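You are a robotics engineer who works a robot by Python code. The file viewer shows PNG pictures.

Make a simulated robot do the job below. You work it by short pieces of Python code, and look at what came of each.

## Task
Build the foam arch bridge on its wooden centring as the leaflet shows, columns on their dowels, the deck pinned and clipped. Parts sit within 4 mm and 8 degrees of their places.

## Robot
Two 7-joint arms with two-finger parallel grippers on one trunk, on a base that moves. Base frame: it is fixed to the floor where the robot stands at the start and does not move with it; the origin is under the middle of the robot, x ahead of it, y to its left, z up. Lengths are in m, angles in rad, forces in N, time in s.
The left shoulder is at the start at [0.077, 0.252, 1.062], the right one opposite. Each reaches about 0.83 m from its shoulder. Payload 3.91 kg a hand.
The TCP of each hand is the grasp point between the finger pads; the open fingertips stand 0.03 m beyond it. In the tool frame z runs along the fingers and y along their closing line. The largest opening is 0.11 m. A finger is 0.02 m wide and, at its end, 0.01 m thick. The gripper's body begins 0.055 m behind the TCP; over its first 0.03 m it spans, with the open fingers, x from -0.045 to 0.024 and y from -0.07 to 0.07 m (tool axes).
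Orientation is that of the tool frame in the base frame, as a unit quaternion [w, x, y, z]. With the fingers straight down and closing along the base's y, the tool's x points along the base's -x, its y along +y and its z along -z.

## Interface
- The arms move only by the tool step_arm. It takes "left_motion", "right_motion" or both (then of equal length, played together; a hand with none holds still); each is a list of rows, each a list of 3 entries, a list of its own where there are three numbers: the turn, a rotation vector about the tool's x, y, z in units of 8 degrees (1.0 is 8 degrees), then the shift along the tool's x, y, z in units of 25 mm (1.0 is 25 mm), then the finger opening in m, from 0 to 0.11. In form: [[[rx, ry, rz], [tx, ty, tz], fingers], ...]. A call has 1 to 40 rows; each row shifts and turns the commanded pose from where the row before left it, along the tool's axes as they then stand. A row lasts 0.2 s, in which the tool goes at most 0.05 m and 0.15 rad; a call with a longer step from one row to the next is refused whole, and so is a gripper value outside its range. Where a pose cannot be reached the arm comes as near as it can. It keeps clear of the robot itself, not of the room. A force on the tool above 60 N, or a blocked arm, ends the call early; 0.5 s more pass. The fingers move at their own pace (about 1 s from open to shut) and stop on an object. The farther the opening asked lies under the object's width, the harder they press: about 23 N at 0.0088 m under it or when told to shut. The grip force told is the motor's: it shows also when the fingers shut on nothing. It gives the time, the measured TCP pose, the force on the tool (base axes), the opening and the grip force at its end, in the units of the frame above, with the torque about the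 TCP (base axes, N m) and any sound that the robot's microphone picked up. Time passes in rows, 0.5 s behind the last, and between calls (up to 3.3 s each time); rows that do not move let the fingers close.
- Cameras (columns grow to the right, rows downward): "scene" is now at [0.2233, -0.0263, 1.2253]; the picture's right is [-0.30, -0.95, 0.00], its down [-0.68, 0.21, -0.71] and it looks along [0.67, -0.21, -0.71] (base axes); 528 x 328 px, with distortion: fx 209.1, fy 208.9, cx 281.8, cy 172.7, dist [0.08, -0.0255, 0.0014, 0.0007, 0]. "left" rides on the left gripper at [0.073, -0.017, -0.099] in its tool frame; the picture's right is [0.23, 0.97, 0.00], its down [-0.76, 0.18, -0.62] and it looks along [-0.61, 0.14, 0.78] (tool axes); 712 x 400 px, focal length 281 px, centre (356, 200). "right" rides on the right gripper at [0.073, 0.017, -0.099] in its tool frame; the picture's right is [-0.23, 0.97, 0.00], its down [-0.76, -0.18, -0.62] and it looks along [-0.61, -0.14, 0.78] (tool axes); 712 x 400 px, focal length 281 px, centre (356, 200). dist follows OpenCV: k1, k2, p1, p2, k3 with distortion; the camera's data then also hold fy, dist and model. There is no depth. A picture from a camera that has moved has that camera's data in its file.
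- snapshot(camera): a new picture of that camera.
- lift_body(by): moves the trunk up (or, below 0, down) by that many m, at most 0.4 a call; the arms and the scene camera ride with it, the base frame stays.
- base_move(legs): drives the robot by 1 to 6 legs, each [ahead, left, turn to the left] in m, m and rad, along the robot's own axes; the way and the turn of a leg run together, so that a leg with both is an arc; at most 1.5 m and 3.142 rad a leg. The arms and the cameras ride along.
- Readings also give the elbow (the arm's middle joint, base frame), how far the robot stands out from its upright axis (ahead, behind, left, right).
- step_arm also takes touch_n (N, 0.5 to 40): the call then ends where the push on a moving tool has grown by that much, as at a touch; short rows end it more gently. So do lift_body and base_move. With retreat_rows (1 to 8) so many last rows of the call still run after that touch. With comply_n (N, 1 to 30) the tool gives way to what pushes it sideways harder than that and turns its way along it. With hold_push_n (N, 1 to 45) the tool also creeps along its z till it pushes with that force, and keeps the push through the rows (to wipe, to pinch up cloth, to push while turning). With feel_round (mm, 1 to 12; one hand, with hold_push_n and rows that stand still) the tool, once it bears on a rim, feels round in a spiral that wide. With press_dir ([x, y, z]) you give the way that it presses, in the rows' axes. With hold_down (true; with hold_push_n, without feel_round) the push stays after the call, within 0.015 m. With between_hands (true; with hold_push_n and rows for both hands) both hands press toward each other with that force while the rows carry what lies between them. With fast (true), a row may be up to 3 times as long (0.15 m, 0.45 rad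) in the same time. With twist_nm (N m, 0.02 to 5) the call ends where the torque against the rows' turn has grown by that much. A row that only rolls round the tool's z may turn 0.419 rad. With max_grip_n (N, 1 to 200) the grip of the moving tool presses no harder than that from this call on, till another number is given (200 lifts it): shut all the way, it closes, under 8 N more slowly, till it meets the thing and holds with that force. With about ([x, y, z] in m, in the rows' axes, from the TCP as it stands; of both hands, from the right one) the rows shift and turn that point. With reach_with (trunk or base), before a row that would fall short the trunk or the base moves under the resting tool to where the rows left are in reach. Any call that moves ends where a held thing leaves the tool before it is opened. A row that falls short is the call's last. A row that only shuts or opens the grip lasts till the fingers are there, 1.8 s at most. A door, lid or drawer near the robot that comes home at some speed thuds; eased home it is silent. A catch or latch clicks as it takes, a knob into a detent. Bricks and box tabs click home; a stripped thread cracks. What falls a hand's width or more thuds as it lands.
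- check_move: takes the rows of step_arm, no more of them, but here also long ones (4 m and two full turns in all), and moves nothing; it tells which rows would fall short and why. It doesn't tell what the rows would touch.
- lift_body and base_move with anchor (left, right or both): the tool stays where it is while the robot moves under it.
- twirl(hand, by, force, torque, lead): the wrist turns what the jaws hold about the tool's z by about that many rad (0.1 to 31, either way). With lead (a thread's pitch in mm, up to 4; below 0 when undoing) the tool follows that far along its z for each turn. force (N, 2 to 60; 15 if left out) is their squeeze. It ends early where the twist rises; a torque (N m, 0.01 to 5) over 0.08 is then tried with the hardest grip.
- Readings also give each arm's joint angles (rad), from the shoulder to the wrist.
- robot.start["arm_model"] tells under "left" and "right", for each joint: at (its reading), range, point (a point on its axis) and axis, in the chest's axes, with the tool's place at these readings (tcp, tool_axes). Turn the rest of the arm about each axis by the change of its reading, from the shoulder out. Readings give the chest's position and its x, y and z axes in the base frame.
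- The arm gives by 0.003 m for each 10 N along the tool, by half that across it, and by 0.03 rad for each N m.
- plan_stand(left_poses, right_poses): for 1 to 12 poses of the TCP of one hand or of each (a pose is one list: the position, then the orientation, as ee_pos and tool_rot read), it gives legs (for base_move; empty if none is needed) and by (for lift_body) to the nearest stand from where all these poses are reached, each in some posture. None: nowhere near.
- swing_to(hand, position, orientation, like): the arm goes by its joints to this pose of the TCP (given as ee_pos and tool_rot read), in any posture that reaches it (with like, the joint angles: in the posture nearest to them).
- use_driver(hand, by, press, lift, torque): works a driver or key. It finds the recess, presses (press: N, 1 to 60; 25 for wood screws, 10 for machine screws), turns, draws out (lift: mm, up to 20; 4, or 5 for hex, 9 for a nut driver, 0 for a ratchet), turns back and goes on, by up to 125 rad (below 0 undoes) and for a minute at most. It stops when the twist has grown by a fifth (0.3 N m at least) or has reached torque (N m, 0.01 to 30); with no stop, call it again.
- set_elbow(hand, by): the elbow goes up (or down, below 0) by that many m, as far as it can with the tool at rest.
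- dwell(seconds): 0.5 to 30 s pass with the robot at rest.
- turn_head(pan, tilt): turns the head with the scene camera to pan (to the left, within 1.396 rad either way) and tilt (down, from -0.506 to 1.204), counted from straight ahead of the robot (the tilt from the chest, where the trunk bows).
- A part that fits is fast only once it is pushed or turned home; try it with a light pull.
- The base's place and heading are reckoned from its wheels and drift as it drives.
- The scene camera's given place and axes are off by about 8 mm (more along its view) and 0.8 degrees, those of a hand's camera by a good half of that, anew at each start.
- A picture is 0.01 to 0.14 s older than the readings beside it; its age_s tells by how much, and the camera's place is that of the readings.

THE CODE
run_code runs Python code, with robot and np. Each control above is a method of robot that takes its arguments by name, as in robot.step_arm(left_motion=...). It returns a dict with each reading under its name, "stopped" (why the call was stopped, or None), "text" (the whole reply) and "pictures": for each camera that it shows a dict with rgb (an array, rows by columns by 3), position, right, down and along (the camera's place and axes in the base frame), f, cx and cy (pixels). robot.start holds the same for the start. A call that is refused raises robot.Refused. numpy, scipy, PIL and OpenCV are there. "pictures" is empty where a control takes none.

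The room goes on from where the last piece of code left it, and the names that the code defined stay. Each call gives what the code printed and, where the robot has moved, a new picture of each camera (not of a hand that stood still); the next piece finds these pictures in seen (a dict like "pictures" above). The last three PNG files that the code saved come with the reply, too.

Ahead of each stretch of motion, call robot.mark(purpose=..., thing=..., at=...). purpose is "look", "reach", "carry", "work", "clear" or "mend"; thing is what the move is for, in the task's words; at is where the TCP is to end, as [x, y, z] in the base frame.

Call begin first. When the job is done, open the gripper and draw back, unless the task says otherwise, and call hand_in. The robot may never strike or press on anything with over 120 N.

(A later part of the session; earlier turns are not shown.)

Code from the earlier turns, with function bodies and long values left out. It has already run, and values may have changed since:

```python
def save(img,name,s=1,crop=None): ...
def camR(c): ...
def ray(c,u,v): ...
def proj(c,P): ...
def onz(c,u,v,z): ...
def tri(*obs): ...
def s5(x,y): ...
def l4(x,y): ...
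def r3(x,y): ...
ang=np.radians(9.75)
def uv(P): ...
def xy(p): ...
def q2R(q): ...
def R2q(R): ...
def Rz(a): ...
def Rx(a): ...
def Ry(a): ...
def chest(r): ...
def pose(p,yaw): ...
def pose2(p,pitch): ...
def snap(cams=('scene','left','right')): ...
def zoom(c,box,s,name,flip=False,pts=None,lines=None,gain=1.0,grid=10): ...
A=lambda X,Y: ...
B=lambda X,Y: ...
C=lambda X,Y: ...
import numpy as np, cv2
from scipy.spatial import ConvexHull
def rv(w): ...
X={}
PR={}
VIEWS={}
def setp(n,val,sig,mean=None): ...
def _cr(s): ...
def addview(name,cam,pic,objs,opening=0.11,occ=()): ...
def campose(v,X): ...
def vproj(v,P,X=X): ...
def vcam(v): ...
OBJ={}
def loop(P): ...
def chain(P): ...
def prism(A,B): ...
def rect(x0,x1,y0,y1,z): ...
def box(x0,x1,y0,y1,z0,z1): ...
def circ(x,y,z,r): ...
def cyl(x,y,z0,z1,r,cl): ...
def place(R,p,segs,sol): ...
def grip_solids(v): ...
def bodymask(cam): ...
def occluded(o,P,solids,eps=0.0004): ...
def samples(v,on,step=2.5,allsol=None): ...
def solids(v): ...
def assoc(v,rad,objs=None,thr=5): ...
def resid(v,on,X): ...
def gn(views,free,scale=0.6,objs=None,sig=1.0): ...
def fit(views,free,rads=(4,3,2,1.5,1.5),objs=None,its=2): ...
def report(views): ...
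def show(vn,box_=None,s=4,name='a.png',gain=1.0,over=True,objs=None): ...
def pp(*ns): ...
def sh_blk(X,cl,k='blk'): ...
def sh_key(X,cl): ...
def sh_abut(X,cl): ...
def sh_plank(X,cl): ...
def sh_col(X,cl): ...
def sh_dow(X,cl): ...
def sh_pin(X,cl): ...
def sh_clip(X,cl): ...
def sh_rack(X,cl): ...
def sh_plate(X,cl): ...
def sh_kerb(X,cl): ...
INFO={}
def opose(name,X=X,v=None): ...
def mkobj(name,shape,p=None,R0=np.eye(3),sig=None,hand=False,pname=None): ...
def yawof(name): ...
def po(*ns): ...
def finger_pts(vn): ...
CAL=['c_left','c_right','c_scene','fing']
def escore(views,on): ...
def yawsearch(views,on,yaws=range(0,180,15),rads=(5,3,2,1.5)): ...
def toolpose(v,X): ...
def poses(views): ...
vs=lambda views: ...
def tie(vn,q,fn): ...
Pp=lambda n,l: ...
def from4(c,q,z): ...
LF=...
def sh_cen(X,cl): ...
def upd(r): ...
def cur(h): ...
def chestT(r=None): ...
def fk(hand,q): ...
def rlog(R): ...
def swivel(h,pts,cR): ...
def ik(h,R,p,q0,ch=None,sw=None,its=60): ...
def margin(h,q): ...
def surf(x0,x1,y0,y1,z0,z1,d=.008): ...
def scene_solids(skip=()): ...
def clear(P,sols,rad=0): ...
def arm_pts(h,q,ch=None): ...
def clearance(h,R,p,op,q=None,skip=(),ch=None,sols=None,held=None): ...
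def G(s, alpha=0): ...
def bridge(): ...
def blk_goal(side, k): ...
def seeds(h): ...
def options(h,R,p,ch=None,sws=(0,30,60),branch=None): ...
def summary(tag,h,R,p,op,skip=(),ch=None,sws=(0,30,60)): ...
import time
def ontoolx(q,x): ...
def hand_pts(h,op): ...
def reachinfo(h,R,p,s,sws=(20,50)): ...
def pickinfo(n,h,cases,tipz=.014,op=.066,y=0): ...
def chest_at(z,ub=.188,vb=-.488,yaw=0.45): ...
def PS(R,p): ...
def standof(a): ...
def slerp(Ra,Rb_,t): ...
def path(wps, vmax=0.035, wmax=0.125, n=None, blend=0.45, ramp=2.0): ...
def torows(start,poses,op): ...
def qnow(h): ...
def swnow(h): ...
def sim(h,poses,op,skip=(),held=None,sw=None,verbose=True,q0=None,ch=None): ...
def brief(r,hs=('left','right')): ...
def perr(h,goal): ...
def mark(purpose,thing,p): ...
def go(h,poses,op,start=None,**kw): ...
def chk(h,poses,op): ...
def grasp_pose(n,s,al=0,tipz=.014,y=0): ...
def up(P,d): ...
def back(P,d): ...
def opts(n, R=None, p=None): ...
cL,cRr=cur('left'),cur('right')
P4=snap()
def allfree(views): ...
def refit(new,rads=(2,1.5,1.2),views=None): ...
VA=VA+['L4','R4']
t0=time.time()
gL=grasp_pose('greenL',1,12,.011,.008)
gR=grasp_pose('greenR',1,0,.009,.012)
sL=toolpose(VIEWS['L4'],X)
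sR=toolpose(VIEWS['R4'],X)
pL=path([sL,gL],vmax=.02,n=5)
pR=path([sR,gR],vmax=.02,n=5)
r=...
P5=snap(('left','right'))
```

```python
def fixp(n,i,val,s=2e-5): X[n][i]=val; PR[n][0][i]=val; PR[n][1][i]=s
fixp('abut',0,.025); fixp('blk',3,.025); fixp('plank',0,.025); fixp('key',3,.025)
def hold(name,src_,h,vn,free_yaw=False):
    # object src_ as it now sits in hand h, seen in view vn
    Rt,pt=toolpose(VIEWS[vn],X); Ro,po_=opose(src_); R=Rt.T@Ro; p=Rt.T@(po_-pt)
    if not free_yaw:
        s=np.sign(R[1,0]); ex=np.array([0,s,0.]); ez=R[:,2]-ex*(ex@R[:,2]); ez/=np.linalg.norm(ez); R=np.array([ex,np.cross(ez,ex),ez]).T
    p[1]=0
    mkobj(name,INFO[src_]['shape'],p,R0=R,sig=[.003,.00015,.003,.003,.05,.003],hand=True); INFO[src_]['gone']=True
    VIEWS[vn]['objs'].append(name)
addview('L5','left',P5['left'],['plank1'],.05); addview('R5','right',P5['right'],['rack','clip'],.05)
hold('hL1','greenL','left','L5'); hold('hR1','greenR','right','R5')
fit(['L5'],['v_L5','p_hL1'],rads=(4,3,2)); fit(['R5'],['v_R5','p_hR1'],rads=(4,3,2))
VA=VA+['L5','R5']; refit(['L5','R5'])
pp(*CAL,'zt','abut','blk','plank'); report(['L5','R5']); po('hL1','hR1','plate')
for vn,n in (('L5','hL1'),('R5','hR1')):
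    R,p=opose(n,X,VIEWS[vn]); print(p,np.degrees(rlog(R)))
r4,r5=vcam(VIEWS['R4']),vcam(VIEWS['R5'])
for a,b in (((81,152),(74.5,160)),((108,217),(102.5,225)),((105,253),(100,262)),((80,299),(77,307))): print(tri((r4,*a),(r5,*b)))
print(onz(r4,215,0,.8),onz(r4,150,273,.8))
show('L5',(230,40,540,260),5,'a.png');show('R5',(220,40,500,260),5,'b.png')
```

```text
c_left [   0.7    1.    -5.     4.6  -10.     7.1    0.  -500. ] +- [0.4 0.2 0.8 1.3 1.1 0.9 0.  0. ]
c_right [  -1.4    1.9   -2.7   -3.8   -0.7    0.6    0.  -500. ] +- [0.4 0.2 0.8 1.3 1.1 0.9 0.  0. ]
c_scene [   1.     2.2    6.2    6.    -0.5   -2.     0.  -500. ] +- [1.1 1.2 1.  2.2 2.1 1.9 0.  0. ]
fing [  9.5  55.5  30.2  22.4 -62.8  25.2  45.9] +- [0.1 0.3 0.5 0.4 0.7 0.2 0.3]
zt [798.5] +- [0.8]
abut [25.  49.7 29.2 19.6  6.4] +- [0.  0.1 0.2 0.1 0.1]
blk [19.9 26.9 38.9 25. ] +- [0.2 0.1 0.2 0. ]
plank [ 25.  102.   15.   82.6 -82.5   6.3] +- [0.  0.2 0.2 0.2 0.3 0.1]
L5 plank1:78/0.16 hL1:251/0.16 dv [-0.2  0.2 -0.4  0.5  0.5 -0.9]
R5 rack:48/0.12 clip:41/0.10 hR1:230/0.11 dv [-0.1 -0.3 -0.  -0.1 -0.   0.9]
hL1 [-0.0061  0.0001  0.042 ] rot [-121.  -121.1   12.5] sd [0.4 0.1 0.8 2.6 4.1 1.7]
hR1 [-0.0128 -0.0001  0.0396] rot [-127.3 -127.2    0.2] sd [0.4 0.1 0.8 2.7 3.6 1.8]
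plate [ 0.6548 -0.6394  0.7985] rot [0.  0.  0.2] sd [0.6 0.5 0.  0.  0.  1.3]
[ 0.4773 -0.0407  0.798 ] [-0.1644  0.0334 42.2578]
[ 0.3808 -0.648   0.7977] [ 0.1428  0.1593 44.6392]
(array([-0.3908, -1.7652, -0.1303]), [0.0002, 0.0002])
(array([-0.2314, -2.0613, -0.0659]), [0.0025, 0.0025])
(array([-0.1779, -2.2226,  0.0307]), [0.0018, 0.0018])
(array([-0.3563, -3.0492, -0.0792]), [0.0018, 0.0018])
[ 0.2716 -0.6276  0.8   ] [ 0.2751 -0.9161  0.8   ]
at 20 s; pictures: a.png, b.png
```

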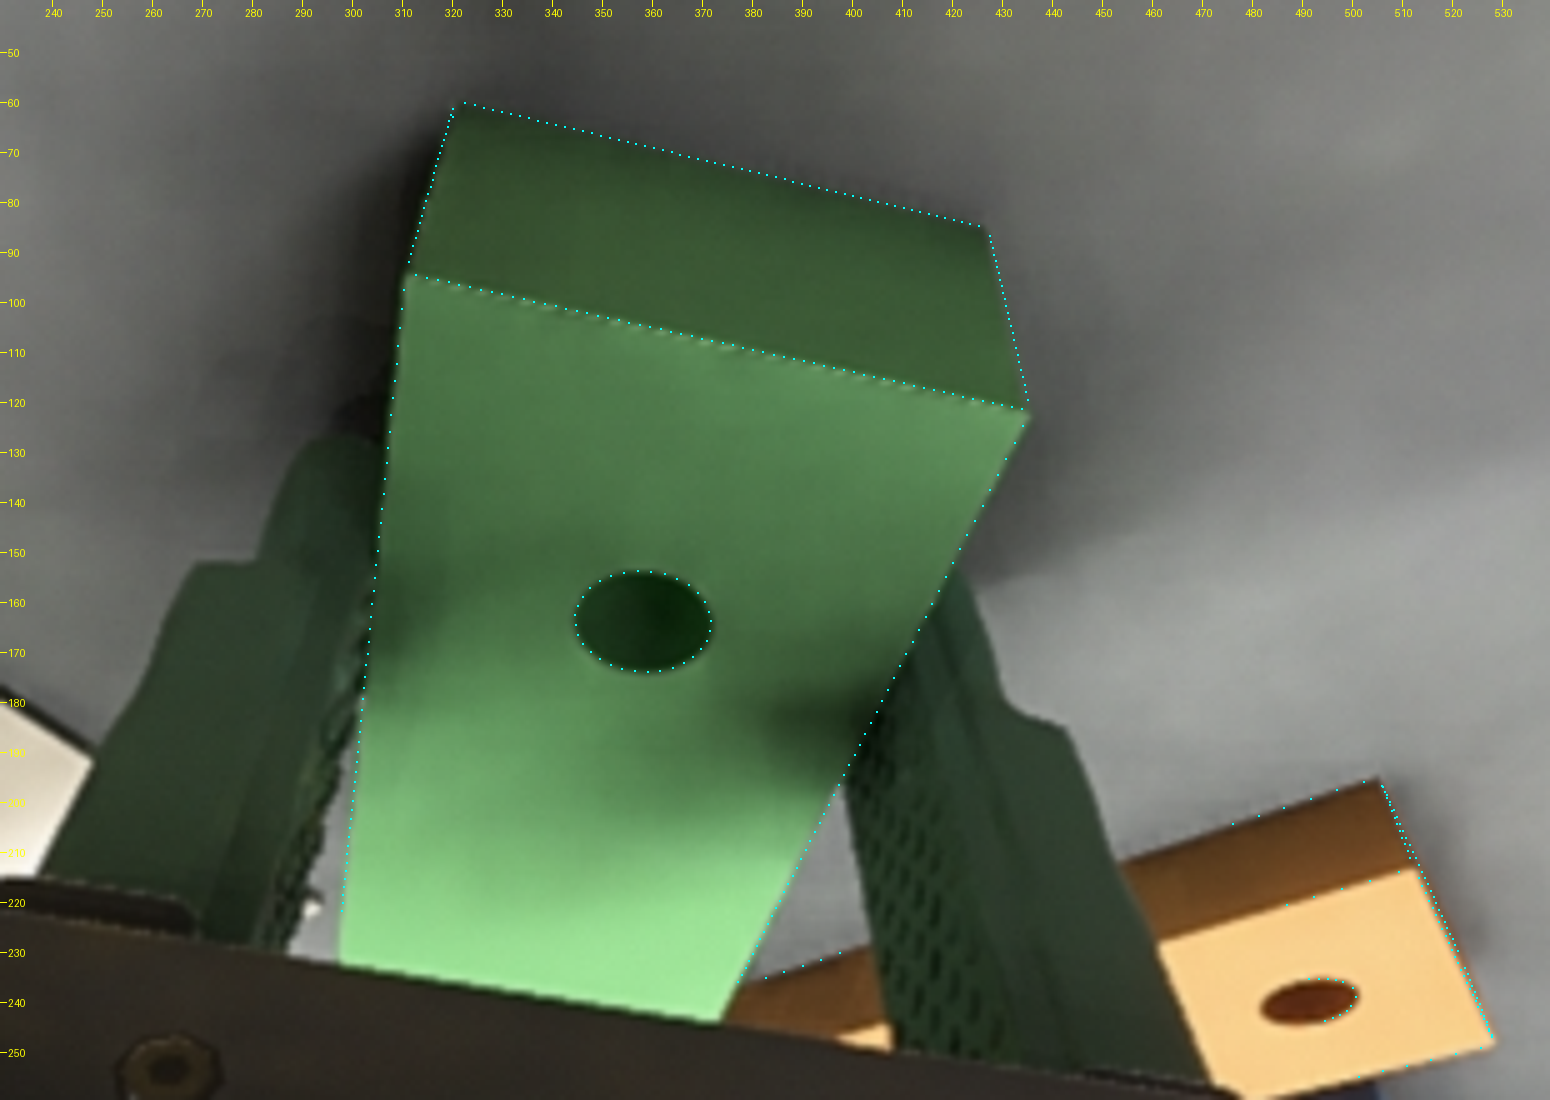

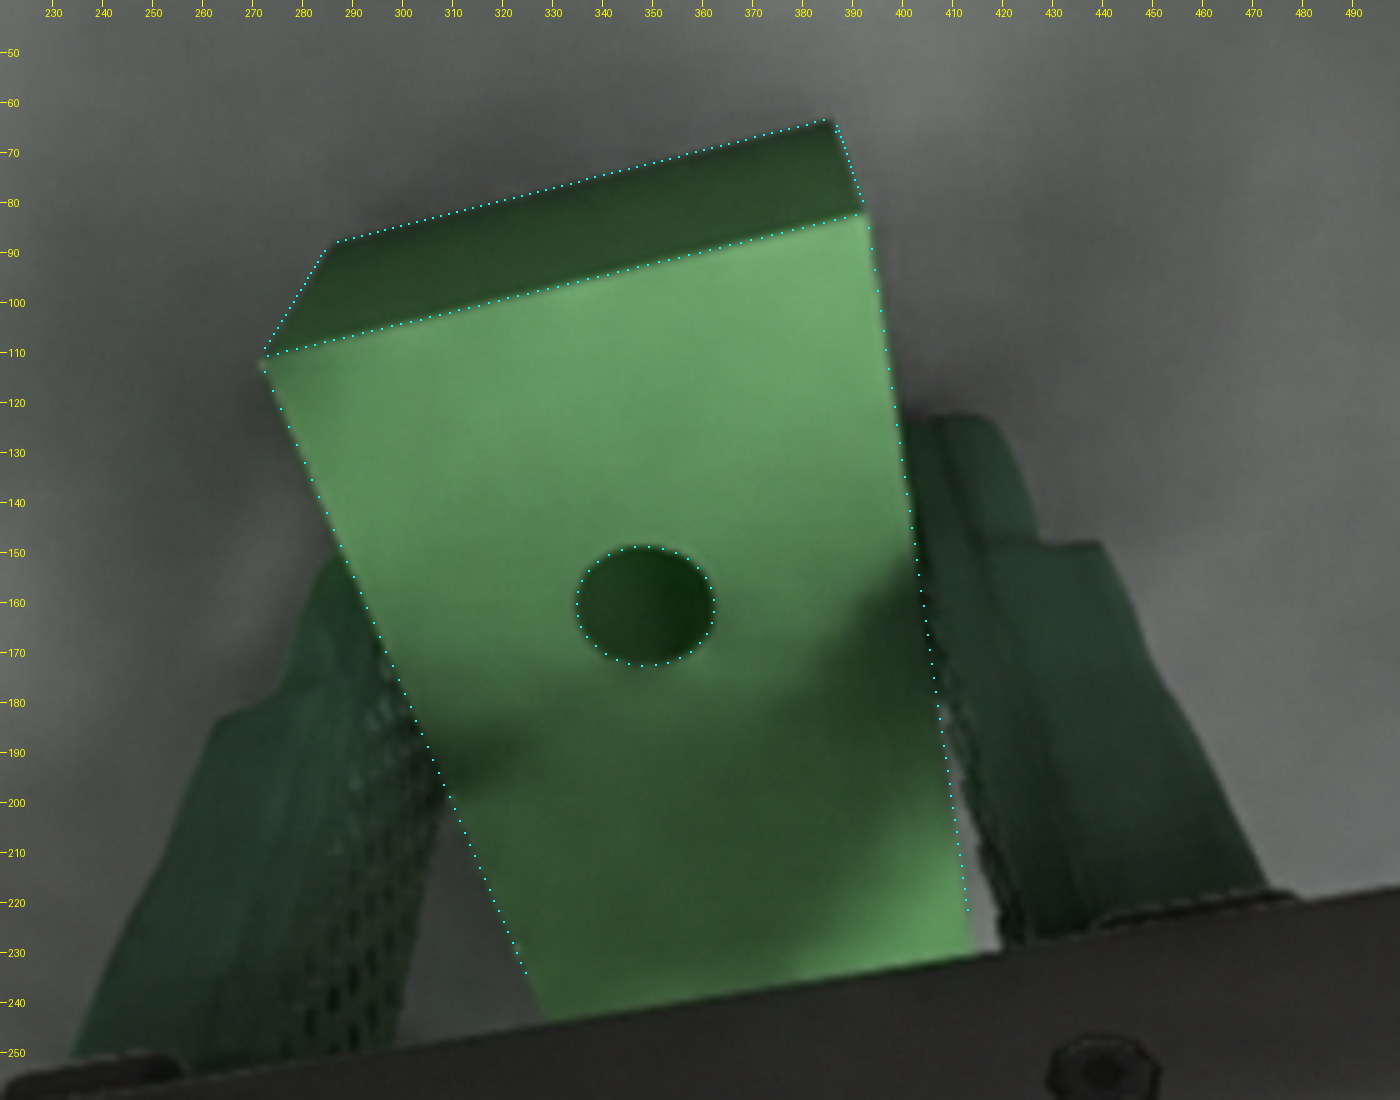

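```python
def heldpts(n): R,p=opose(n); return opts(n,R,p)
def tool_for(n,goal):
    R,p=opose(n); Rt=goal[0]@R.T; return Rt,goal[1]-Rt@p
def abut_goal(side):
    Rb,pb=bridge(); return Rb@Rz(0 if side>0 else np.pi),pb+Rb@[0,side*(X['cen'][0]+.0008+.05),X['plate'][2]]
cL,cRr=cur('left'),cur('right')
tL=tool_for('hL1',abut_goal(1)); tR=tool_for('hR1',abut_goal(-1))
dyaw=np.radians(-13.4); b_old=np.array([.188,-.488,0]); b_new=np.array([.208,-.525,0])
eL=(Rz(-dyaw)@tL[0],np.array([.60,-.15,1.05]))
eR=(Rz(np.radians(75))@cRr[0],np.array([.51,-.74,1.02]))
pL=path([cL,back(cL,.06),(cL[0],np.array([.51,.0,1.0])),eL]); pR=path([cRr,up(cRr,.05),(Rz(np.radians(35))@cRr[0],np.array([.45,-.73,.95])),eR])
n=max(len(pL),len(pR))
pL=path([cL,back(cL,.06),(cL[0],np.array([.51,.0,1.0])),eL],n=n); pR=path([cRr,up(cRr,.05),(Rz(np.radians(35))@cRr[0],np.array([.45,-.73,.95])),eR],n=n)
_,qL=sim('left',pL[2:],.05,held=heldpts('hL1')); _,qR=sim('right',pR[2:],.05,held=heldpts('hR1'))
print(chk('left',pL,0),chk('right',pR,0))
for h,e,q,hn in (('left',eL,qL,'hL1'),('right',eR,qR,'hR1')):
    e=up(e,-.06); q,_=ik(h,*e,q,chest_at(1.2))
    for t in (0,.33,.66,1):
        B=Rz(dyaw*t); b=b_old+(b_new-b_old)*t; ch=chest_at(1.2,b[0],b[1],.45+np.degrees(dyaw)*t)
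        print(h,t,np.round(B@(e[1]-b_old)+b,3),clearance(h,B@e[0],B@(e[1]-b_old)+b,.05,q,ch=ch,held=heldpts(hn)))
```

```text
left 12 rows sw None fing 33 leaf@7 body 25 leaf@5 cam 33 device@2 held 35 yellow@0 arm 30 device@0 | ikerr 0.0001 end q [ 1.46  1.2  -1.33  1.92  1.61 -1.44 -0.64] swivel -4 minmargin j4 0.47
right 12 rows sw None fing 54 blueR@2 body 53 leaf@0 cam 58 leaf@0 held 40 pin1@3 arm 55 leaf@0 | ikerr 0.0001 end q [ 1.2   1.04 -1.16  2.3  -1.78  1.71 -2.46] swivel -11 minmargin j4 0.03
every row is in reach every row is in reach
left 0 [ 0.6  -0.15  0.99] {'fing': (0.0796, 'leaf'), 'body': (0.0423, 'leaf'), 'cam': (0.0528, 'leaf'), 'held': (0.1127, 'pinkA'), 'arm': (0.0392, 'leaf')}
left 0.33 [ 0.631 -0.195  0.99 ] {'fing': (0.106, 'leaf'), 'body': (0.0648, 'leaf'), 'cam': (0.0747, 'leaf'), 'held': (0.1127, 'pinkA'), 'arm': (0.0397, 'leaf')}
left 0.66 [ 0.66  -0.242  0.99 ] {'fing': (0.1211, 'pinkB'), 'body': (0.0872, 'leaf'), 'cam': (0.1, 'leaf'), 'held': (0.1127, 'pinkA'), 'arm': (0.0338, 'leaf')}
left 1 [ 0.687 -0.292  0.99 ] {'fing': (0.1211, 'pinkB'), 'body': (0.1058, 'leaf'), 'cam': (0.1243, 'leaf'), 'held': (0.1127, 'pinkB'), 'arm': (0.0294, 'leaf')}
right 0 [ 0.51 -0.74  0.96] {'fing': (0.0733, 'pin2'), 'body': (0.0754, 'cen'), 'cam': (0.1566, 'cen'), 'held': (0.0497, 'cen'), 'arm': (0.1428, 'leaf')}
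right 0.33 [ 0.496 -0.776  0.96 ] {'fing': (0.0733, 'pin2'), 'body': (0.0914, 'cen'), 'cam': (0.1724, 'cen'), 'held': (0.0631, 'cen'), 'arm': (0.1599, 'cen')}
right 0.66 [ 0.481 -0.811  0.96 ] {'fing': (0.0733, 'pin2'), 'body': (0.1083, 'cen'), 'cam': (0.1898, 'cen'), 'held': (0.0635, 'pin2'), 'arm': (0.1717, 'cen')}
right 1 [ 0.463 -0.845  0.96 ] {'fing': (0.0753, 'dow1'), 'body': (0.1268, 'cen'), 'cam': (0.1923, 'pin2'), 'held': (0.0636, 'pin2'), 'arm': (0.1907, 'cen')}
at 20 s; pictures: scene
```

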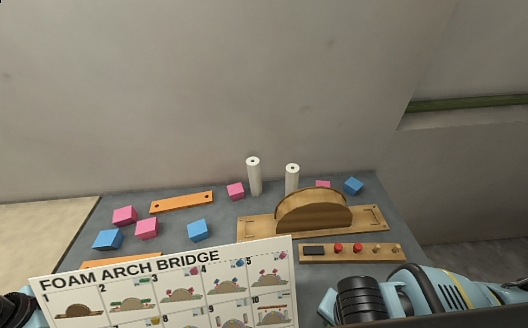

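```python
eL=(eL[0],np.array([.59,-.14,1.08]))
pL=path([cL,back(cL,.06),(cL[0],np.array([.51,.01,1.0])),eL],n=n)
mark('carry','green abutments',eL[1])
r=upd(robot.step_arm(left_motion=torows(cL,pL,0),right_motion=torows(cRr,pR,0))); brief(r); perr('left',eL); perr('right',eR)
if not r['stopped']:
    r=upd(robot.lift_body(by=-0.06)); brief(r); print(r['chest axes'],r['stands out'],r['robot x, y, heading'])
```

```text
left t=23.0 p [ 0.5887 -0.1411  1.0821] open 0.0498 grip 9.3 F [-0.  -1.2 -0.3] q [1.56, 1.246, -1.358, 1.951, 1.679, -1.482, -0.646] sw -4 armclr (0.0931, 'leaf')
right t=23.0 p [ 0.508  -0.7413  1.0167] open 0.0499 grip 9.4 F [-0.9 -0.1 -0.2] q [1.182, 1.051, -1.141, 2.307, -1.784, 1.709, -2.464] sw -11 armclr (0.1453, 'leaf')
stopped: None | chest [ 0.175 -0.489  1.26 ] | ["left joints allow a turn about the tool's z of: [2.269, -3.665]", "right joints allow a turn about the tool's z of: [5.411, -0.524]"]
left err mm [-1.3 -1.1  2.1] deg [-0.44 -0.05 -0.16]
right err mm [-2.  -1.3 -3.3] deg [ 0.07  0.25 -0.06]
left t=24.3 p [ 0.5881 -0.1404  1.0223] open 0.0498 grip 9.0 F [ 0.7  0.4 -0.3] q [1.236, 1.26, -0.716, 2.107, 1.602, -1.655, -0.578] sw -15 armclr (0.0414, 'device')
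right t=24.3 p [ 0.5102 -0.741   0.9587] open 0.0499 grip 9.0 F [-0.   0.9 -0.1] q [1.201, 1.061, -0.927, 2.447, -1.801, 1.81, -2.402] sw -16 armclr (0.1441, 'leaf')
stopped: None | chest [ 0.218 -0.488  1.198] | []
[[0.9209, 0.166, -0.3527], [-0.1774, 0.9841, 0.0001], [0.3471, 0.0625, 0.9357]] [0.459, 0.28, 0.639, 0.603] [0.2682, -0.4494, 0.174]
at 24 s; pictures: scene, right, left
```

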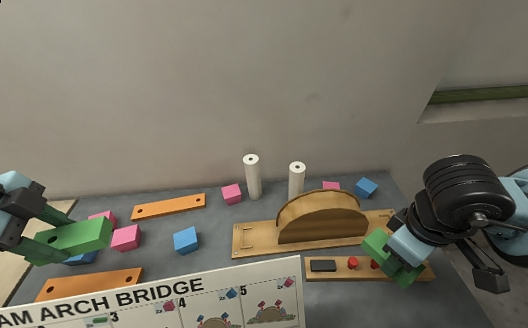

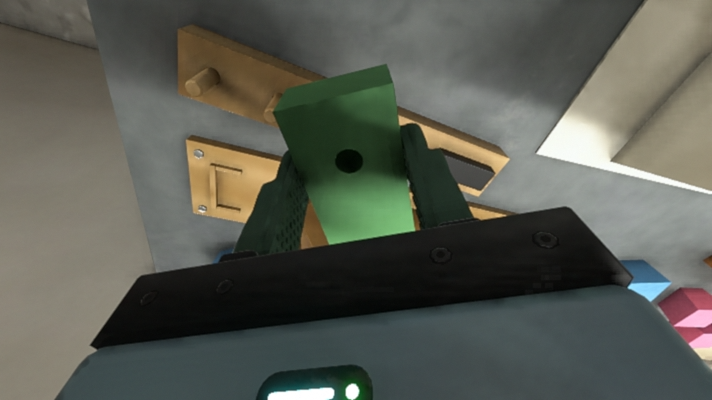

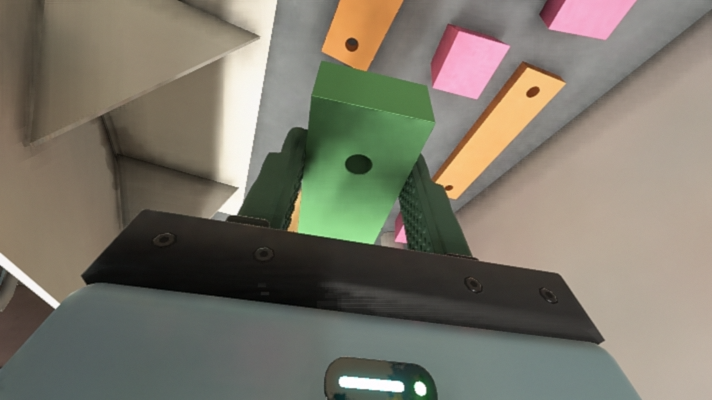

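```python
P6=snap()
addview('L6','left',P6['left'],['hL1','plank1','plank2','pinkA','pinkB'],.05,occ=['leaf']); addview('R6','right',P6['right'],['hR1','plate','kerb','rack','dow2','clip'],.05,occ=['cen','leaf'])
addview('S6','scene',P6['scene'],['plate','kerb','cen','col1','col2','plank2','pinkB','blueM','pinkC','pinkD','blueB','plank1'],occ=['leaf'])
for vn in ('L6','R6','S6'): fit([vn],['v_'+vn],rads=(3,2))
VA=VA+['L6','R6','S6']; refit(['L6','R6','S6'])
pp(*CAL,'zt','plate','kerb','cen'); report(['L6','R6','S6']); po('hL1','hR1','plate','pinkD')
fc=onz(vcam(VIEWS['R6']),536,153,.801); fl=onz(vcam(VIEWS['L4']),304,175,.801); print(fc,fl)
l6=vcam(VIEWS['L6']); g=onz(l6,260,37,.802); print(g)
LF2=np.array([LF[2],LF[3],fc,fl,LF[3]+.8*(LF[0]-LF[3]),LF[2]+.8*(LF[1]-LF[2])])
OBJ['foot']=(lambda X,v:(loop(LF2),[LF2]),[])
def chest_at(z=None,ub=.188,vb=-.488,yaw=.45):
    B=Rz(np.radians(yaw)); return B@Ry(np.radians(21)),np.array([ub,vb,1.198])+B@[.030,0,0]
b_new=np.array([.192,-.528,0])
for h,hn in (('left','hL1'),('right','hR1')):
    e=cur(h); q=qnow(h)
    for t in (0,.5,1):
        B=Rz(dyaw*t); b=b_old+(b_new-b_old)*t; ch=chest_at(None,b[0],b[1],.45+np.degrees(dyaw)*t)
        print(h,t,np.round(B@(e[1]-b_old)+b,3),clearance(h,B@e[0],B@(e[1]-b_old)+b,.05,q,ch=ch,held=heldpts(hn)))
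sols=scene_solids()
stands={'F1':chest_at(None,.192,-.528,-13),'F2':chest_at(None,.192,-.51,-13),'F3':chest_at(None,.192,-.53,-16)}
for al in (30,40):
    R,p=blk_goal(-1,2); Rt=R@G(1,al); print('R2 by left',al,reachinfo('left',Rt,p+R@[0,0,.014]-Rt@[0,0,.03],sols,(0,20)))
pickinfo('pinkD','right',[(1,30),(-1,30)]);pickinfo('blueR','right',[(1,0)]);pickinfo('blueB','right',[(1,25)])
```

```text
c_left [   0.8    1.    -5.3    4.9  -10.     7.2    0.  -500. ] +- [0.4 0.2 0.7 1.1 1.  0.9 0.  0. ]
c_right [  -1.4    1.9   -3.    -3.1   -1.     0.6    0.  -500. ] +- [0.4 0.2 0.7 1.2 1.  0.8 0.  0. ]
c_scene [   0.1    2.6    5.8    6.2    0.4   -2.1    0.  -500. ] +- [1.  1.  0.9 1.9 1.8 1.6 0.  0. ]
fing [  9.5  55.6  30.2  22.4 -63.   25.2  46. ] +- [0.1 0.3 0.5 0.4 0.7 0.2 0.3]
zt [798.7] +- [0.7]
plate [ 49.9 244.9  10.9  37.4 234.5   3.9] +- [0.2 0.2 0.3 0.3 0.4 0.2]
kerb [ 25.5 216.6 190.5   4.1   5.2] +- [0.3 0.3 0.4 0.3 0.3]
cen [114.9  39.7  27.3  28.6 121.6] +- [0.5 0.5 0.2 0.2 0.3]
L6 hL1:252/0.15 plank1:97/0.11 plank2:208/0.10 pinkA:68/0.06 pinkB:144/0.10 dv [ 0.1  0.   0.4  0.1 -0.2 -0.4]
R6 hR1:218/0.19 plate:83/0.15 kerb:97/0.39 rack:151/0.12 dow2:40/0.33 clip:24/0.18 dv [ 0.3 -0.3 -0.2  0.5  0.6  0.2]
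S6 plate:172/0.21 kerb:91/0.41 cen:244/0.19 col1:72/0.15 col2:61/0.11 plank2:123/0.10 pinkB:56/0.14 blueM:47/0.09 pinkC:32/0.13 pinkD:15/0.07 blueB:39/0.14 plank1:88/0.09 dv [-0.2  0.6  0.1 -0.2  0.2 -0.2]
hL1 [-0.0061  0.      0.042 ] rot [-121.  -121.1   12.3] sd [0.3 0.1 0.7 2.4 3.1 1.5]
hR1 [-0.0127 -0.0001  0.0396] rot [-127.2 -127.3    0.2] sd [0.3 0.1 0.7 2.5 2.9 1.6]
plate [ 0.6545 -0.6393  0.7987] rot [0.  0.  0.2] sd [0.4 0.4 0.  0.  0.  1. ]
pinkD [ 0.786  -0.7092  0.7987] rot [  0.    0.  168.8] sd [ 1.3  0.9  0.   0.   0.  51.4]
[ 0.5253 -0.5363  0.801 ] [ 0.5043 -0.1166  0.801 ]
[ 0.499  -0.2009  0.802 ]
left 0 [ 0.588 -0.14   1.022] {'fing': (0.0532, 'leaf'), 'body': (0.0373, 'leaf'), 'cam': (0.0585, 'leaf'), 'held': (0.0973, 'leaf'), 'arm': (0.0331, 'foot')}
left 0.5 [ 0.628 -0.209  1.022] {'fing': (0.0858, 'leaf'), 'body': (0.065, 'leaf'), 'cam': (0.0766, 'leaf'), 'held': (0.1323, 'leaf'), 'arm': (0.0262, 'foot')}
left 1 [ 0.662 -0.283  1.022] {'fing': (0.1124, 'leaf'), 'body': (0.0859, 'leaf'), 'cam': (0.1047, 'leaf'), 'held': (0.1447, 'pinkB'), 'arm': (-0.0, 'foot')}
right 0 [ 0.51  -0.741  0.959] {'fing': (0.0716, 'pin2'), 'body': (0.0751, 'cen'), 'cam': (0.1564, 'cen'), 'held': (0.0492, 'cen'), 'arm': (0.1438, 'foot')}
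right 0.5 [ 0.48  -0.797  0.959] {'fing': (0.0717, 'pin2'), 'body': (0.1062, 'cen'), 'cam': (0.1892, 'cen'), 'held': (0.0622, 'pin2'), 'arm': (0.164, 'cen')}
right 1 [ 0.447 -0.849  0.959] {'fing': (0.0726, 'dow2'), 'body': (0.1386, 'cen'), 'cam': (0.1904, 'pin2'), 'held': (0.063, 'dow2'), 'arm': (0.1902, 'dow2')}
R2 by left 30  F1:21,27(q4 1.0 q7 -0.1) F2:13,25(q4 0.9 q7 -0.2) F3:15,26(q4 1.1 q7 -0.1)
R2 by left 40  F1:13,31(q4 1.2 q7 -0.1) F2:17,33(q4 1.1 q7 -0.1) F3:23,33(q4 1.3 q7 -0.0)
pinkD right s1 a30 cam [-0.2 -0.8] lean [-0.1  -0.49] fing 9 table body 25 wall cam 29 blueB |  F1:45,45(q4 0.8 q7 1.9) F2:45,45(q4 0.8 q7 1.8) F3:45,45(q4 0.7 q7 1.8)
pinkD right s-1 a30 cam [0.2 0.8] lean [-0.1  -0.49] fing 9 table body 26 blueB cam 43 wall |  F1:45,45(q4 0.8 q7 -1.3) F2:45,45(q4 0.8 q7 -1.3) F3:45,45(q4 0.7 q7 -1.4)
blueR right s1 a0 cam [-0.9  0.5] lean [-0. -0.] fing 14 table body 73 rack cam 133 table |  F1: F2:115(q4 2.5 q7 -1.1) F3:115(q4 2.5 q7 -1.1)
blueB right s1 a25 cam [-0.7 -0.6] lean [-0.33 -0.26] fing 9 table body 43 cen cam 64 kerb |  F1:99,99(q4 1.2 q7 2.9) F2:99,99(q4 1.2 q7 2.8) F3:99,99(q4 1.1 q7 2.8)
at 24 s; pictures: none, as the robot has not moved
```

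```python
from scipy.spatial import cKDTree
def hullpts(V,d=.004):
    H=ConvexHull(V); out=[]
    for s in H.simplices:
        a,b,c=V[s]; n=int(max(np.linalg.norm(a-b),np.linalg.norm(a-c),np.linalg.norm(b-c))/d)+2
        i,j=np.meshgrid(np.linspace(0,1,n),np.linspace(0,1,n)); k=i+j<=1; out.append(a+i[k][:,None]*(b-a)+j[k][:,None]*(c-a))
    return np.concatenate(out)
TREE={'leaf':cKDTree(hullpts(OBJ['leaf'][0](X,None)[1][0])),'foot':cKDTree(hullpts(LF2)),'device':cKDTree(hullpts(box(.25,.47,.115,.42,.8,1.03)[1],.008))}
def clear(P,sols,rad=0):
    best=(9,None)
    for n,E in sols:
        dd=(P@E[:,:3].T+E[:,3]).max(1); d=dd.min()-rad
        if d<best[0] and n in TREE and dd.min()>0: d=TREE[n].query(P)[0].min()-rad
        if d<best[0]: best=(d,n)
    return round(float(best[0]),4),best[1]
b_new=np.array([.188,-.512,0])
h='left'; e=cur(h); q=qnow(h)
for t in (0,.5,1):
    B=Rz(dyaw*t); b=b_old+(b_new-b_old)*t; ch=chest_at(None,b[0],b[1],.45+np.degrees(dyaw)*t)
    print(h,t,np.round(B@(e[1]-b_old)+b,3),clearance(h,B@e[0],B@(e[1]-b_old)+b,.05,q,ch=ch,held=heldpts('hL1')))
e2=(B@e[0],B@(e[1]-b_old)+b); tL=tool_for('hL1',abut_goal(1))
pth=path([e2,(tL[0],tL[1]+[0,.03,.09]),tL]); sim('left',pth,.05,q0=q,ch=ch,held=heldpts('hL1'))
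for sw in (10,30,45): sim('left',pth,.05,q0=q,ch=ch,sw=sw)
stands={'F':ch}
for al in (30,40):
    R,p=blk_goal(-1,2); Rt=R@G(1,al); print('R2 by left',al,reachinfo('left',Rt,p+R@[0,0,.014]-Rt@[0,0,.03],sols,(0,20,40)))
    R,p=blk_goal(1,0); Rt=R@G(1,-al); print('L0',al,reachinfo('left',Rt,p+R@[0,0,.014]-Rt@[0,0,.03],sols,(0,20,40)))
```

```text
left 0 [ 0.588 -0.14   1.022] {'fing': (0.0715, 'leaf'), 'body': (0.0523, 'leaf'), 'cam': (0.0837, 'leaf'), 'held': (0.0973, 'leaf'), 'arm': (0.0477, 'device')}
left 0.5 [ 0.626 -0.201  1.022] {'fing': (0.1083, 'leaf'), 'body': (0.0899, 'leaf'), 'cam': (0.1123, 'leaf'), 'held': (0.1329, 'leaf'), 'arm': (0.0638, 'device')}
left 1 [ 0.658 -0.267  1.022] {'fing': (0.1384, 'leaf'), 'body': (0.1219, 'leaf'), 'cam': (0.1519, 'leaf'), 'held': (0.1447, 'pinkA'), 'arm': (0.0453, 'leaf')}
left 10 rows sw None fing 6 kerb@9 body 44 cen@9 cam 79 blueM@9 held 0 plate@9 arm -52 leaf@9 | ikerr 0.0001 end q [ 1.15  0.69 -1.06  1.91  1.07 -1.52 -0.31] swivel -25 minmargin j6 0.33
left 10 rows sw 10 fing 6 kerb@9 body 44 cen@9 cam 79 blueM@9 arm 42 leaf@9 | ikerr 0.0001 end q [ 1.8   0.74 -1.89  1.91  1.35 -1.02 -0.12] swivel 10 minmargin j3 0.34
left 10 rows sw 30 fing 6 kerb@9 body 44 cen@9 cam 79 blueM@9 arm 82 col1@9 | ikerr 0.0407 end q [ 2.11  0.6  -2.29  1.91  1.51 -0.73 -0.06] swivel 30 minmargin j1 0.00
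left 10 rows sw 45 fing 6 kerb@9 body 44 cen@9 cam 79 blueM@9 arm 82 col1@9 | ikerr 0.0575 end q [ 2.26  0.45 -2.53  1.91  1.65 -0.51 -0.07] swivel 45 minmargin j1 0.00
R2 by left 30  F:54,80,101(q4 0.9 q7 -0.2)
L0 30  F:-7,51(q4 1.9 q7 -0.6)
R2 by left 40  F:57,86,111(q4 1.1 q7 -0.1)
L0 40  F:7,62,99(q4 2.0 q7 -0.4)
at 24 s; pictures: none, as the robot has not moved
```

```python
cR,cp=chestT(); E0=(fk('left',qnow('left'))[2]@cR.T+cp)[3]
def with_sw(h,pose,q,sw,ch=None):
    s0=np.degrees(swivel(h,fk(h,q)[2],(ch or chestT())[0]))
    for s in np.linspace(s0,sw,8): q,e=ik(h,*pose,q,ch,np.radians(s))
    return q,e
for sw in (10,15,20,25,30):
    q1,e1=with_sw('left',cur('left'),qnow('left'),sw); E=(fk('left',q1)[2]@cR.T+cp)[3]
    print('sw',sw,np.round(q1,2),'err %.4f'%e1,'elbow dz %.3f'%(E-E0)[2],np.round(E,3)); sim('left',pth,.05,q0=q1,ch=ch)
```

```text
sw 10 [ 2.6   1.3  -2.28  2.11  1.81 -1.27 -0.63] err 0.0000 elbow dz 0.115 [0.332 0.079 1.246]
left 10 rows sw None fing 6 kerb@9 body 44 cen@9 cam 79 blueM@9 arm 82 col1@9 | ikerr 0.0001 end q [ 2.11  0.6  -2.29  1.91  1.51 -0.73 -0.06] swivel 30 minmargin j3 0.27
sw 15 [ 2.77  1.24 -2.49  2.11  1.85 -1.19 -0.65] err 0.0000 elbow dz 0.137 [0.333 0.074 1.268]
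left 10 rows sw None fing 6 kerb@9 body 44 cen@9 cam 79 blueM@9 arm 82 col1@9 | ikerr 0.0001 end q [ 2.2   0.52 -2.42  1.91  1.58 -0.62 -0.06] swivel 38 minmargin j3 0.08
sw 20 [ 2.83  1.21 -2.57  2.11  1.87 -1.15 -0.66] err 0.0006 elbow dz 0.148 [0.334 0.071 1.279]
left 10 rows sw None fing 6 kerb@9 body 44 cen@9 cam 79 blueM@9 arm 82 col1@9 | ikerr 0.0002 end q [ 2.23  0.49 -2.47  1.91  1.61 -0.57 -0.06] swivel 40 minmargin j3 0.01
sw 25 [ 2.83  1.21 -2.57  2.11  1.88 -1.15 -0.66] err 0.0016 elbow dz 0.149 [0.335 0.07  1.28 ]
left 10 rows sw None fing 6 kerb@9 body 44 cen@9 cam 79 blueM@9 arm 82 col1@9 | ikerr 0.0002 end q [ 2.23  0.49 -2.47  1.91  1.61 -0.57 -0.06] swivel 41 minmargin j3 0.00
sw 30 [ 2.82  1.2  -2.57  2.1   1.88 -1.15 -0.66] err 0.0025 elbow dz 0.150 [0.336 0.07  1.281]
left 10 rows sw None fing 6 kerb@9 body 44 cen@9 cam 79 blueM@9 arm 82 col1@9 | ikerr 0.0002 end q [ 2.23  0.49 -2.47  1.91  1.61 -0.57 -0.06] swivel 41 minmargin j3 0.00
at 24 s; pictures: none, as the robot has not moved
```

```python
mark('carry','green abutments',np.array([.658,-.267,1.022]))
r=upd(robot.set_elbow(hand='left',by=0.11)); brief(r,('left',))
if swnow('left')>3:
    r=upd(robot.base_move(legs=[[0.005,-0.026,-0.232]])); brief(r); x,y,hd=r['robot x, y, heading']; print(uv([x,y,0]),np.degrees(hd-ang))
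    P7=snap()
```

```text
left t=27.1 p [ 0.5878 -0.1408  1.0212] open 0.0498 grip 9.2 F [ 0.1 -0.4 -0.1] q [2.512, 1.307, -2.192, 2.101, 1.787, -1.283, -0.625] sw 8 armclr (0.1138, 'leaf')
stopped: None | chest [ 0.218 -0.489  1.201] | []
left t=28.7 p [ 0.6591 -0.2658  1.0205] open 0.0498 grip 9.3 F [-0.1  0.3 -0.7] q [2.51, 1.307, -2.19, 2.103, 1.785, -1.285, -0.625] sw 8 armclr (0.1155, 'leaf')
right t=28.7 p [ 0.4457 -0.8325  0.9594] open 0.0499 grip 9.7 F [-0.4  0.5 -1.6] q [1.192, 1.058, -0.932, 2.443, -1.808, 1.806, -2.403] sw -16 armclr (0.1823, 'cen')
stopped: None | chest [ 0.218 -0.521  1.201] | []
[ 0.1934 -0.5166  0.    ] -12.672084755167198
at 29 s; pictures: scene, right, left
```

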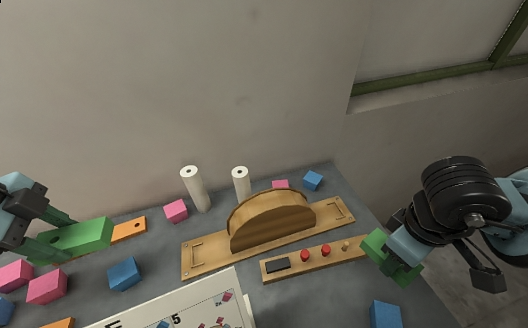

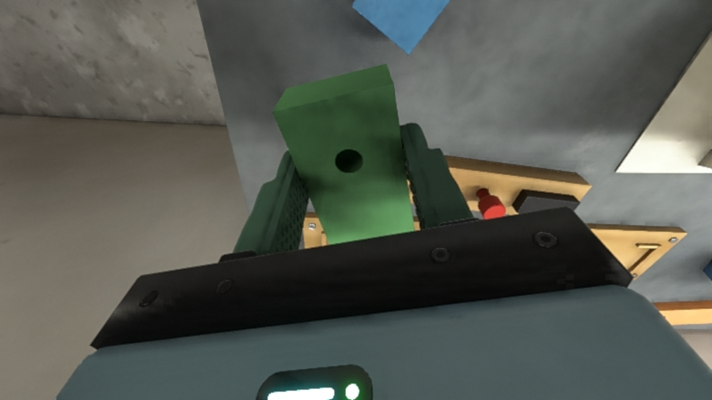

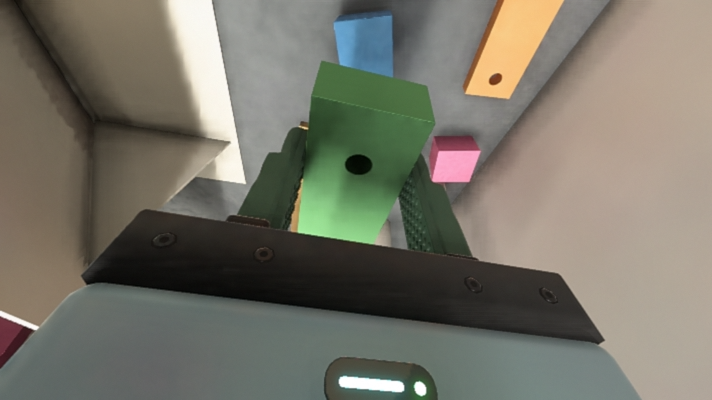

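```python
setp('b1',[0,0,0],[.02,.02,.03])
for vn in VA:
    if not VIEWS[vn].get('base'): VIEWS[vn]['base']='b1'
addview('L7','left',P7['left'],['hL1','plank2','pinkC','blueM'],.05,occ=['leaf']); addview('R7','right',P7['right'],['hR1','plate','rack','pin1','clip','blueR'],.05,occ=['cen','leaf'])
addview('S7','scene',P7['scene'],['plate','kerb','cen','col1','col2','pinkB','blueM','pinkC','pinkD','blueB','rack','clip','pin1','pin2','dow1','blueR'],occ=['leaf'])
N7=['L7','R7','S7']
setp('bt',[0,0,0],[.02,.02,.03])
for vn in N7: VIEWS[vn]['base']='bt'
fit(N7,['bt'],rads=(5,3,2)); pp('bt')
for vn in N7: VIEWS[vn]['base']=None; assoc_keep=1
VA=VA+N7
for i in range(3): gn(VA,allfree(VA),scale=3 if i<1 else .6)
refit(N7)
pp(*CAL,'zt','b1','b0'); report(N7); po('hL1','hR1','plate','pinkD','blueR')
b=X['b1']; Bm=rv([0,0,b[2]]); cc=np.array([.2,-.48,0]); LF=(LF-cc)@Bm.T+cc+[b[0],b[1],0]; LF2=(LF2-cc)@Bm.T+cc+[b[0],b[1],0]
TREE['leaf']=cKDTree(hullpts(OBJ['leaf'][0](X,None)[1][0])); TREE['foot']=cKDTree(hullpts(LF2))
print(LF[1],onz(vcam(VIEWS['S7']),234,266.5,1.06))
show('S7',(100,150,410,328),5,'a.png',gain=1.2)
```

```text
bt [-0.8 -0.3  5.5] +- [0.1 0.1 0.2]
c_left [   1.     1.    -5.6    5.   -10.1    7.2    0.  -500. ] +- [0.3 0.2 0.6 1.1 1.  0.8 0.  0. ]
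c_right [  -1.2    1.9   -3.3   -2.9   -0.9    0.7    0.  -500. ] +- [0.3 0.2 0.6 1.1 0.9 0.8 0.  0. ]
c_scene [  -0.     2.6    5.5    6.5    0.5   -2.1    0.  -500. ] +- [0.8 0.9 0.8 1.7 1.6 1.4 0.  0. ]
fing [  9.5  55.7  30.2  22.5 -63.3  25.3  46. ] +- [0.1 0.2 0.5 0.4 0.6 0.2 0.3]
zt [799.1] +- [0.6]
b1 [ 1.   0.  -4.1] +- [0.5 0.7 1.2]
b0 [ 1.7 -2.5 -3.1] +- [0.7 0.9 1.4]
L7 hL1:253/0.19 plank2:119/0.09 pinkC:70/0.07 blueM:96/0.15 dv [ 0.1  0.3 -0.3  0.5  0.6 -0.4]
R7 hR1:213/0.14 plate:64/0.18 rack:63/0.12 pin1:16/0.51 clip:59/0.11 blueR:58/0.11 dv [-0.2 -0.3 -0.3  0.2  0.6  0.1]
S7 plate:201/0.14 kerb:107/0.49 cen:247/0.15 col1:84/0.14 col2:60/0.10 pinkB:73/0.14 blueM:59/0.13 pinkC:37/0.11 pinkD:12/0.13 blueB:35/0.11 rack:151/0.10 clip:39/0.17 pin1:27/0.28 pin2:27/0.24 dow1:14/0.27 blueR:37/0.10 dv [ 0.3  0.2 -0.   0.3 -0.4 -0.4]
hL1 [-0.006   0.      0.0418] rot [-121.  -121.1   12.3] sd [0.3 0.1 0.7 2.2 2.7 1.3]
hR1 [-0.0125 -0.0001  0.0395] rot [-127.2 -127.2    0.2] sd [0.3 0.1 0.7 2.4 2.5 1.4]
plate [ 0.6545 -0.641   0.7991] rot [ 0.  0. -0.] sd [0.5 0.5 0.  0.  0.  1.3]
pinkD [ 0.7859 -0.7114  0.7991] rot [  0.    0.  168.4] sd [ 1.2  0.9  0.   0.   0.  44.8]
blueR [ 0.3794 -0.8005  0.7991] rot [ 0.   0.  58.1] sd [0.5 0.5 0.  0.  0.  7. ]
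[ 0.4852 -0.5387  1.06  ] [ 0.4855 -0.5394  1.06  ]
at 29 s; pictures: a.png
```

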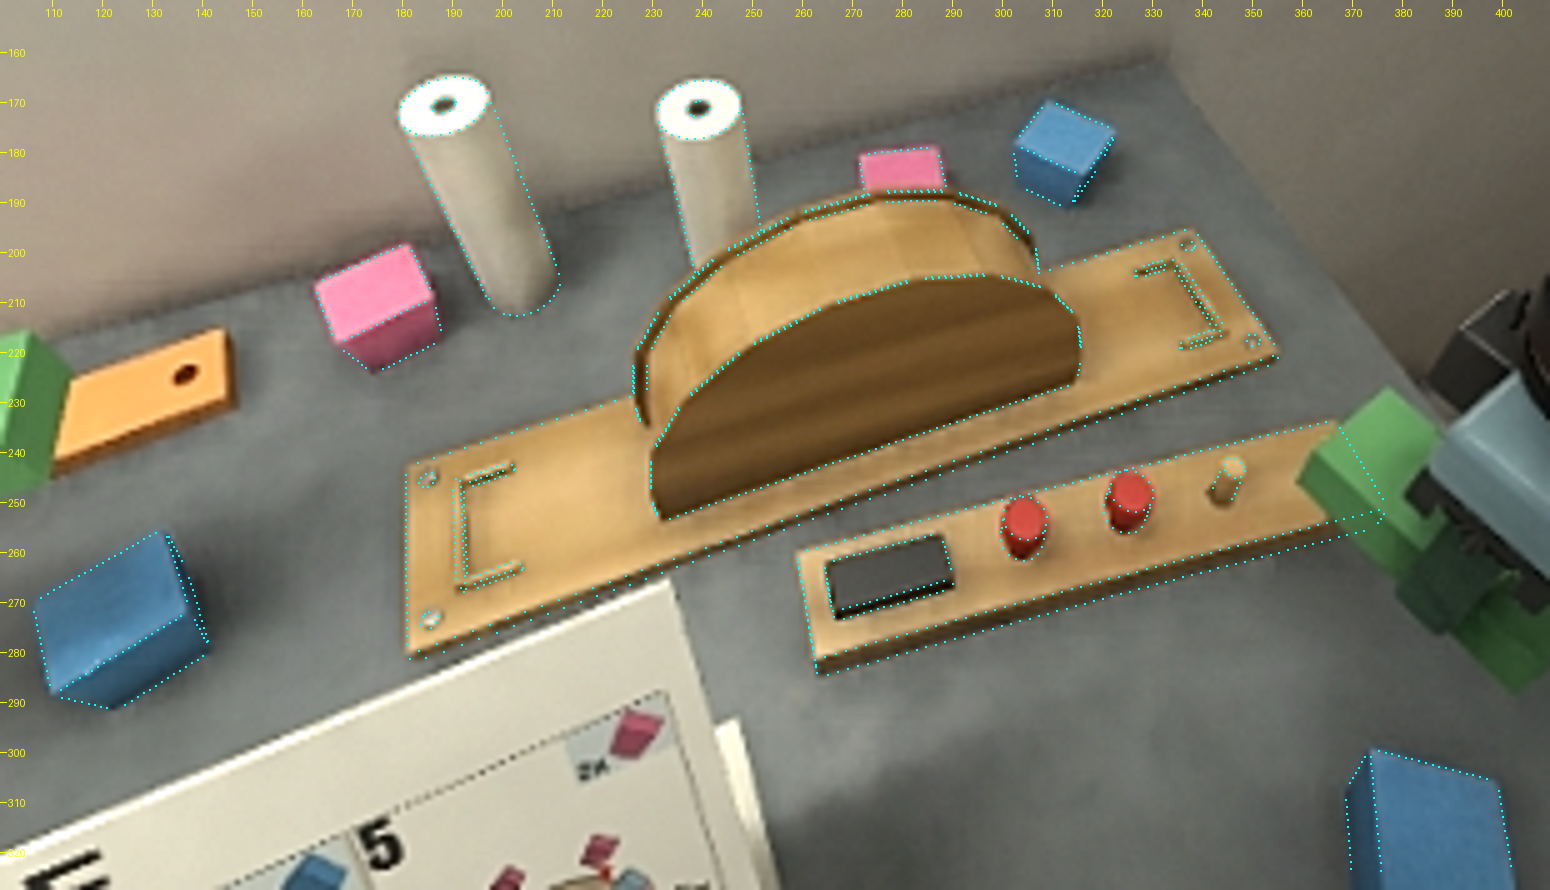

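```python
fixp('cen',2,.0262,.0001); fixp('cen',3,.029,.0003)
def off(P,d): return P[0],P[1]+np.array(d,float)
tL=tool_for('hL1',abut_goal(1)); tR=tool_for('hR1',abut_goal(-1))
cL,cRr=toolpose(VIEWS['L7'],X),toolpose(VIEWS['R7'],X)
hL=off(tL,[0,.012,.022]); hR=off(tR,[0,-.012,.022])
wl=[cL,off(tL,[0,.04,.09]),hL]; wr=[cRr,(slerp(cRr[0],tR[0],.85),tR[1]+[-.02,-.035,.10]),hR]
n=max(len(path(wl)),len(path(wr))); pL=path(wl,n=n); pR=path(wr,n=n)
sim('left',pL,.05,held=heldpts('hL1')); sim('right',pR,.05,held=heldpts('hR1')); t1,t2=chk('left',pL,0),chk('right',pR,0); print(t1,t2)
if t1==t2=='every row is in reach':
    mark('carry','green abutments',tL[1])
    r=upd(robot.step_arm(left_motion=torows(cL,pL,0),right_motion=torows(cRr,pR,0))); brief(r); perr('left',hL); perr('right',hR)
    P8=snap()
```

```text
left 13 rows sw None fing 25 kerb@12 body 65 cen@12 cam 101 blueM@12 held 6 cen@12 arm 85 col1@12 | ikerr 0.0001 end q [ 2.09  0.67 -2.22  1.95  1.51 -0.82 -0.11] swivel 25 minmargin j3 0.35
right 13 rows sw None fing 26 kerb@12 body 50 cen@12 cam 103 dow2@12 held 6 cen@12 arm 57 cen@12 | ikerr 0.1689 end q [ 2.27  0.38 -2.57  1.96 -2.03  0.67 -3.  ] swivel 47 minmargin j3 0.00
every row is in reach right hand would fall short: row 6, 7, 8, 9, 10, 11, 12, 13 (row 6: joint 7 at its end (1 is at the shoulder); short by 0.019 m and 0.105 rad; another posture of the arm reaches the last pose; with reach_with the robot looks for a place from which the rows are in reach)
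at 29 s; pictures: scene
```

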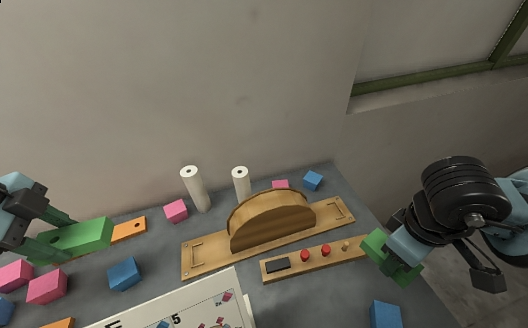

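```python
w=rlog(tR[0]@cRr[0].T); print(np.degrees(w)); tot=w[2]-2*np.pi
via=[cRr[1],np.array([.50,-.85,.96]),np.array([.56,-.86,.96]),np.array([.61,-.86,.955]),np.array([.645,-.85,.935])]
wr=[(Rz(tot*t)@cRr[0],p) for t,p in zip((0,.25,.5,.75,.96),via)]+[hR]
pR=path(wr,wmax=.145); n=len(pR); print(n)
pL=path(wl,n=18); pL=pL+[pL[-1]]*(n-len(pL))
sim('right',pR,.05,held=heldpts('hR1')); t1,t2=chk('left',pL,0),chk('right',pR,0); print(t1,t2)
if t1==t2=='every row is in reach' and n<=40:
    mark('carry','green abutments',tL[1])
    r=upd(robot.step_arm(left_motion=torows(cL,pL,0),right_motion=torows(cRr,pR,0))); brief(r); perr('left',hL); perr('right',hR)
    P8=snap()
```

```text
[-0.0788 -0.3197 73.4731]
37
right 37 rows sw None fing 26 kerb@36 body 50 cen@36 cam 103 dow2@36 held 6 cen@36 arm 79 dow2@36 | ikerr 0.0002 end q [ 1.11  0.44 -0.71  1.58 -2.34  1.89  2.02] swivel -44 minmargin j6 0.00
every row is in reach every row is in reach
left t=36.5 p [ 0.6555 -0.4499  0.8722] open 0.0498 grip 9.0 F [-0.3 -0.2 -0.8] q [2.044, 0.698, -2.15, 1.948, 1.487, -0.867, -0.113] sw 22 armclr (0.0808, 'leaf')
right t=36.5 p [ 0.6525 -0.831   0.8718] open 0.0499 grip 8.9 F [-0.1  0.7 -0.5] q [1.323, 0.597, -1.073, 1.585, -2.065, 1.688, 2.18] sw -24 armclr (0.1144, 'cen')
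stopped: None | chest [ 0.219 -0.52   1.201] | ["left joints allow a turn about the tool's z of: [2.793, -3.142]", "right joints allow a turn about the tool's z of: [1.047, -5.236]"]
left err mm [ 1.  -0.7  0.4] deg [ 0.09 -0.08 -0.13]
right err mm [-1.8 -0.   0.3] deg [-0.26 -0.19  0.17]
at 36 s; pictures: scene, right, left
```

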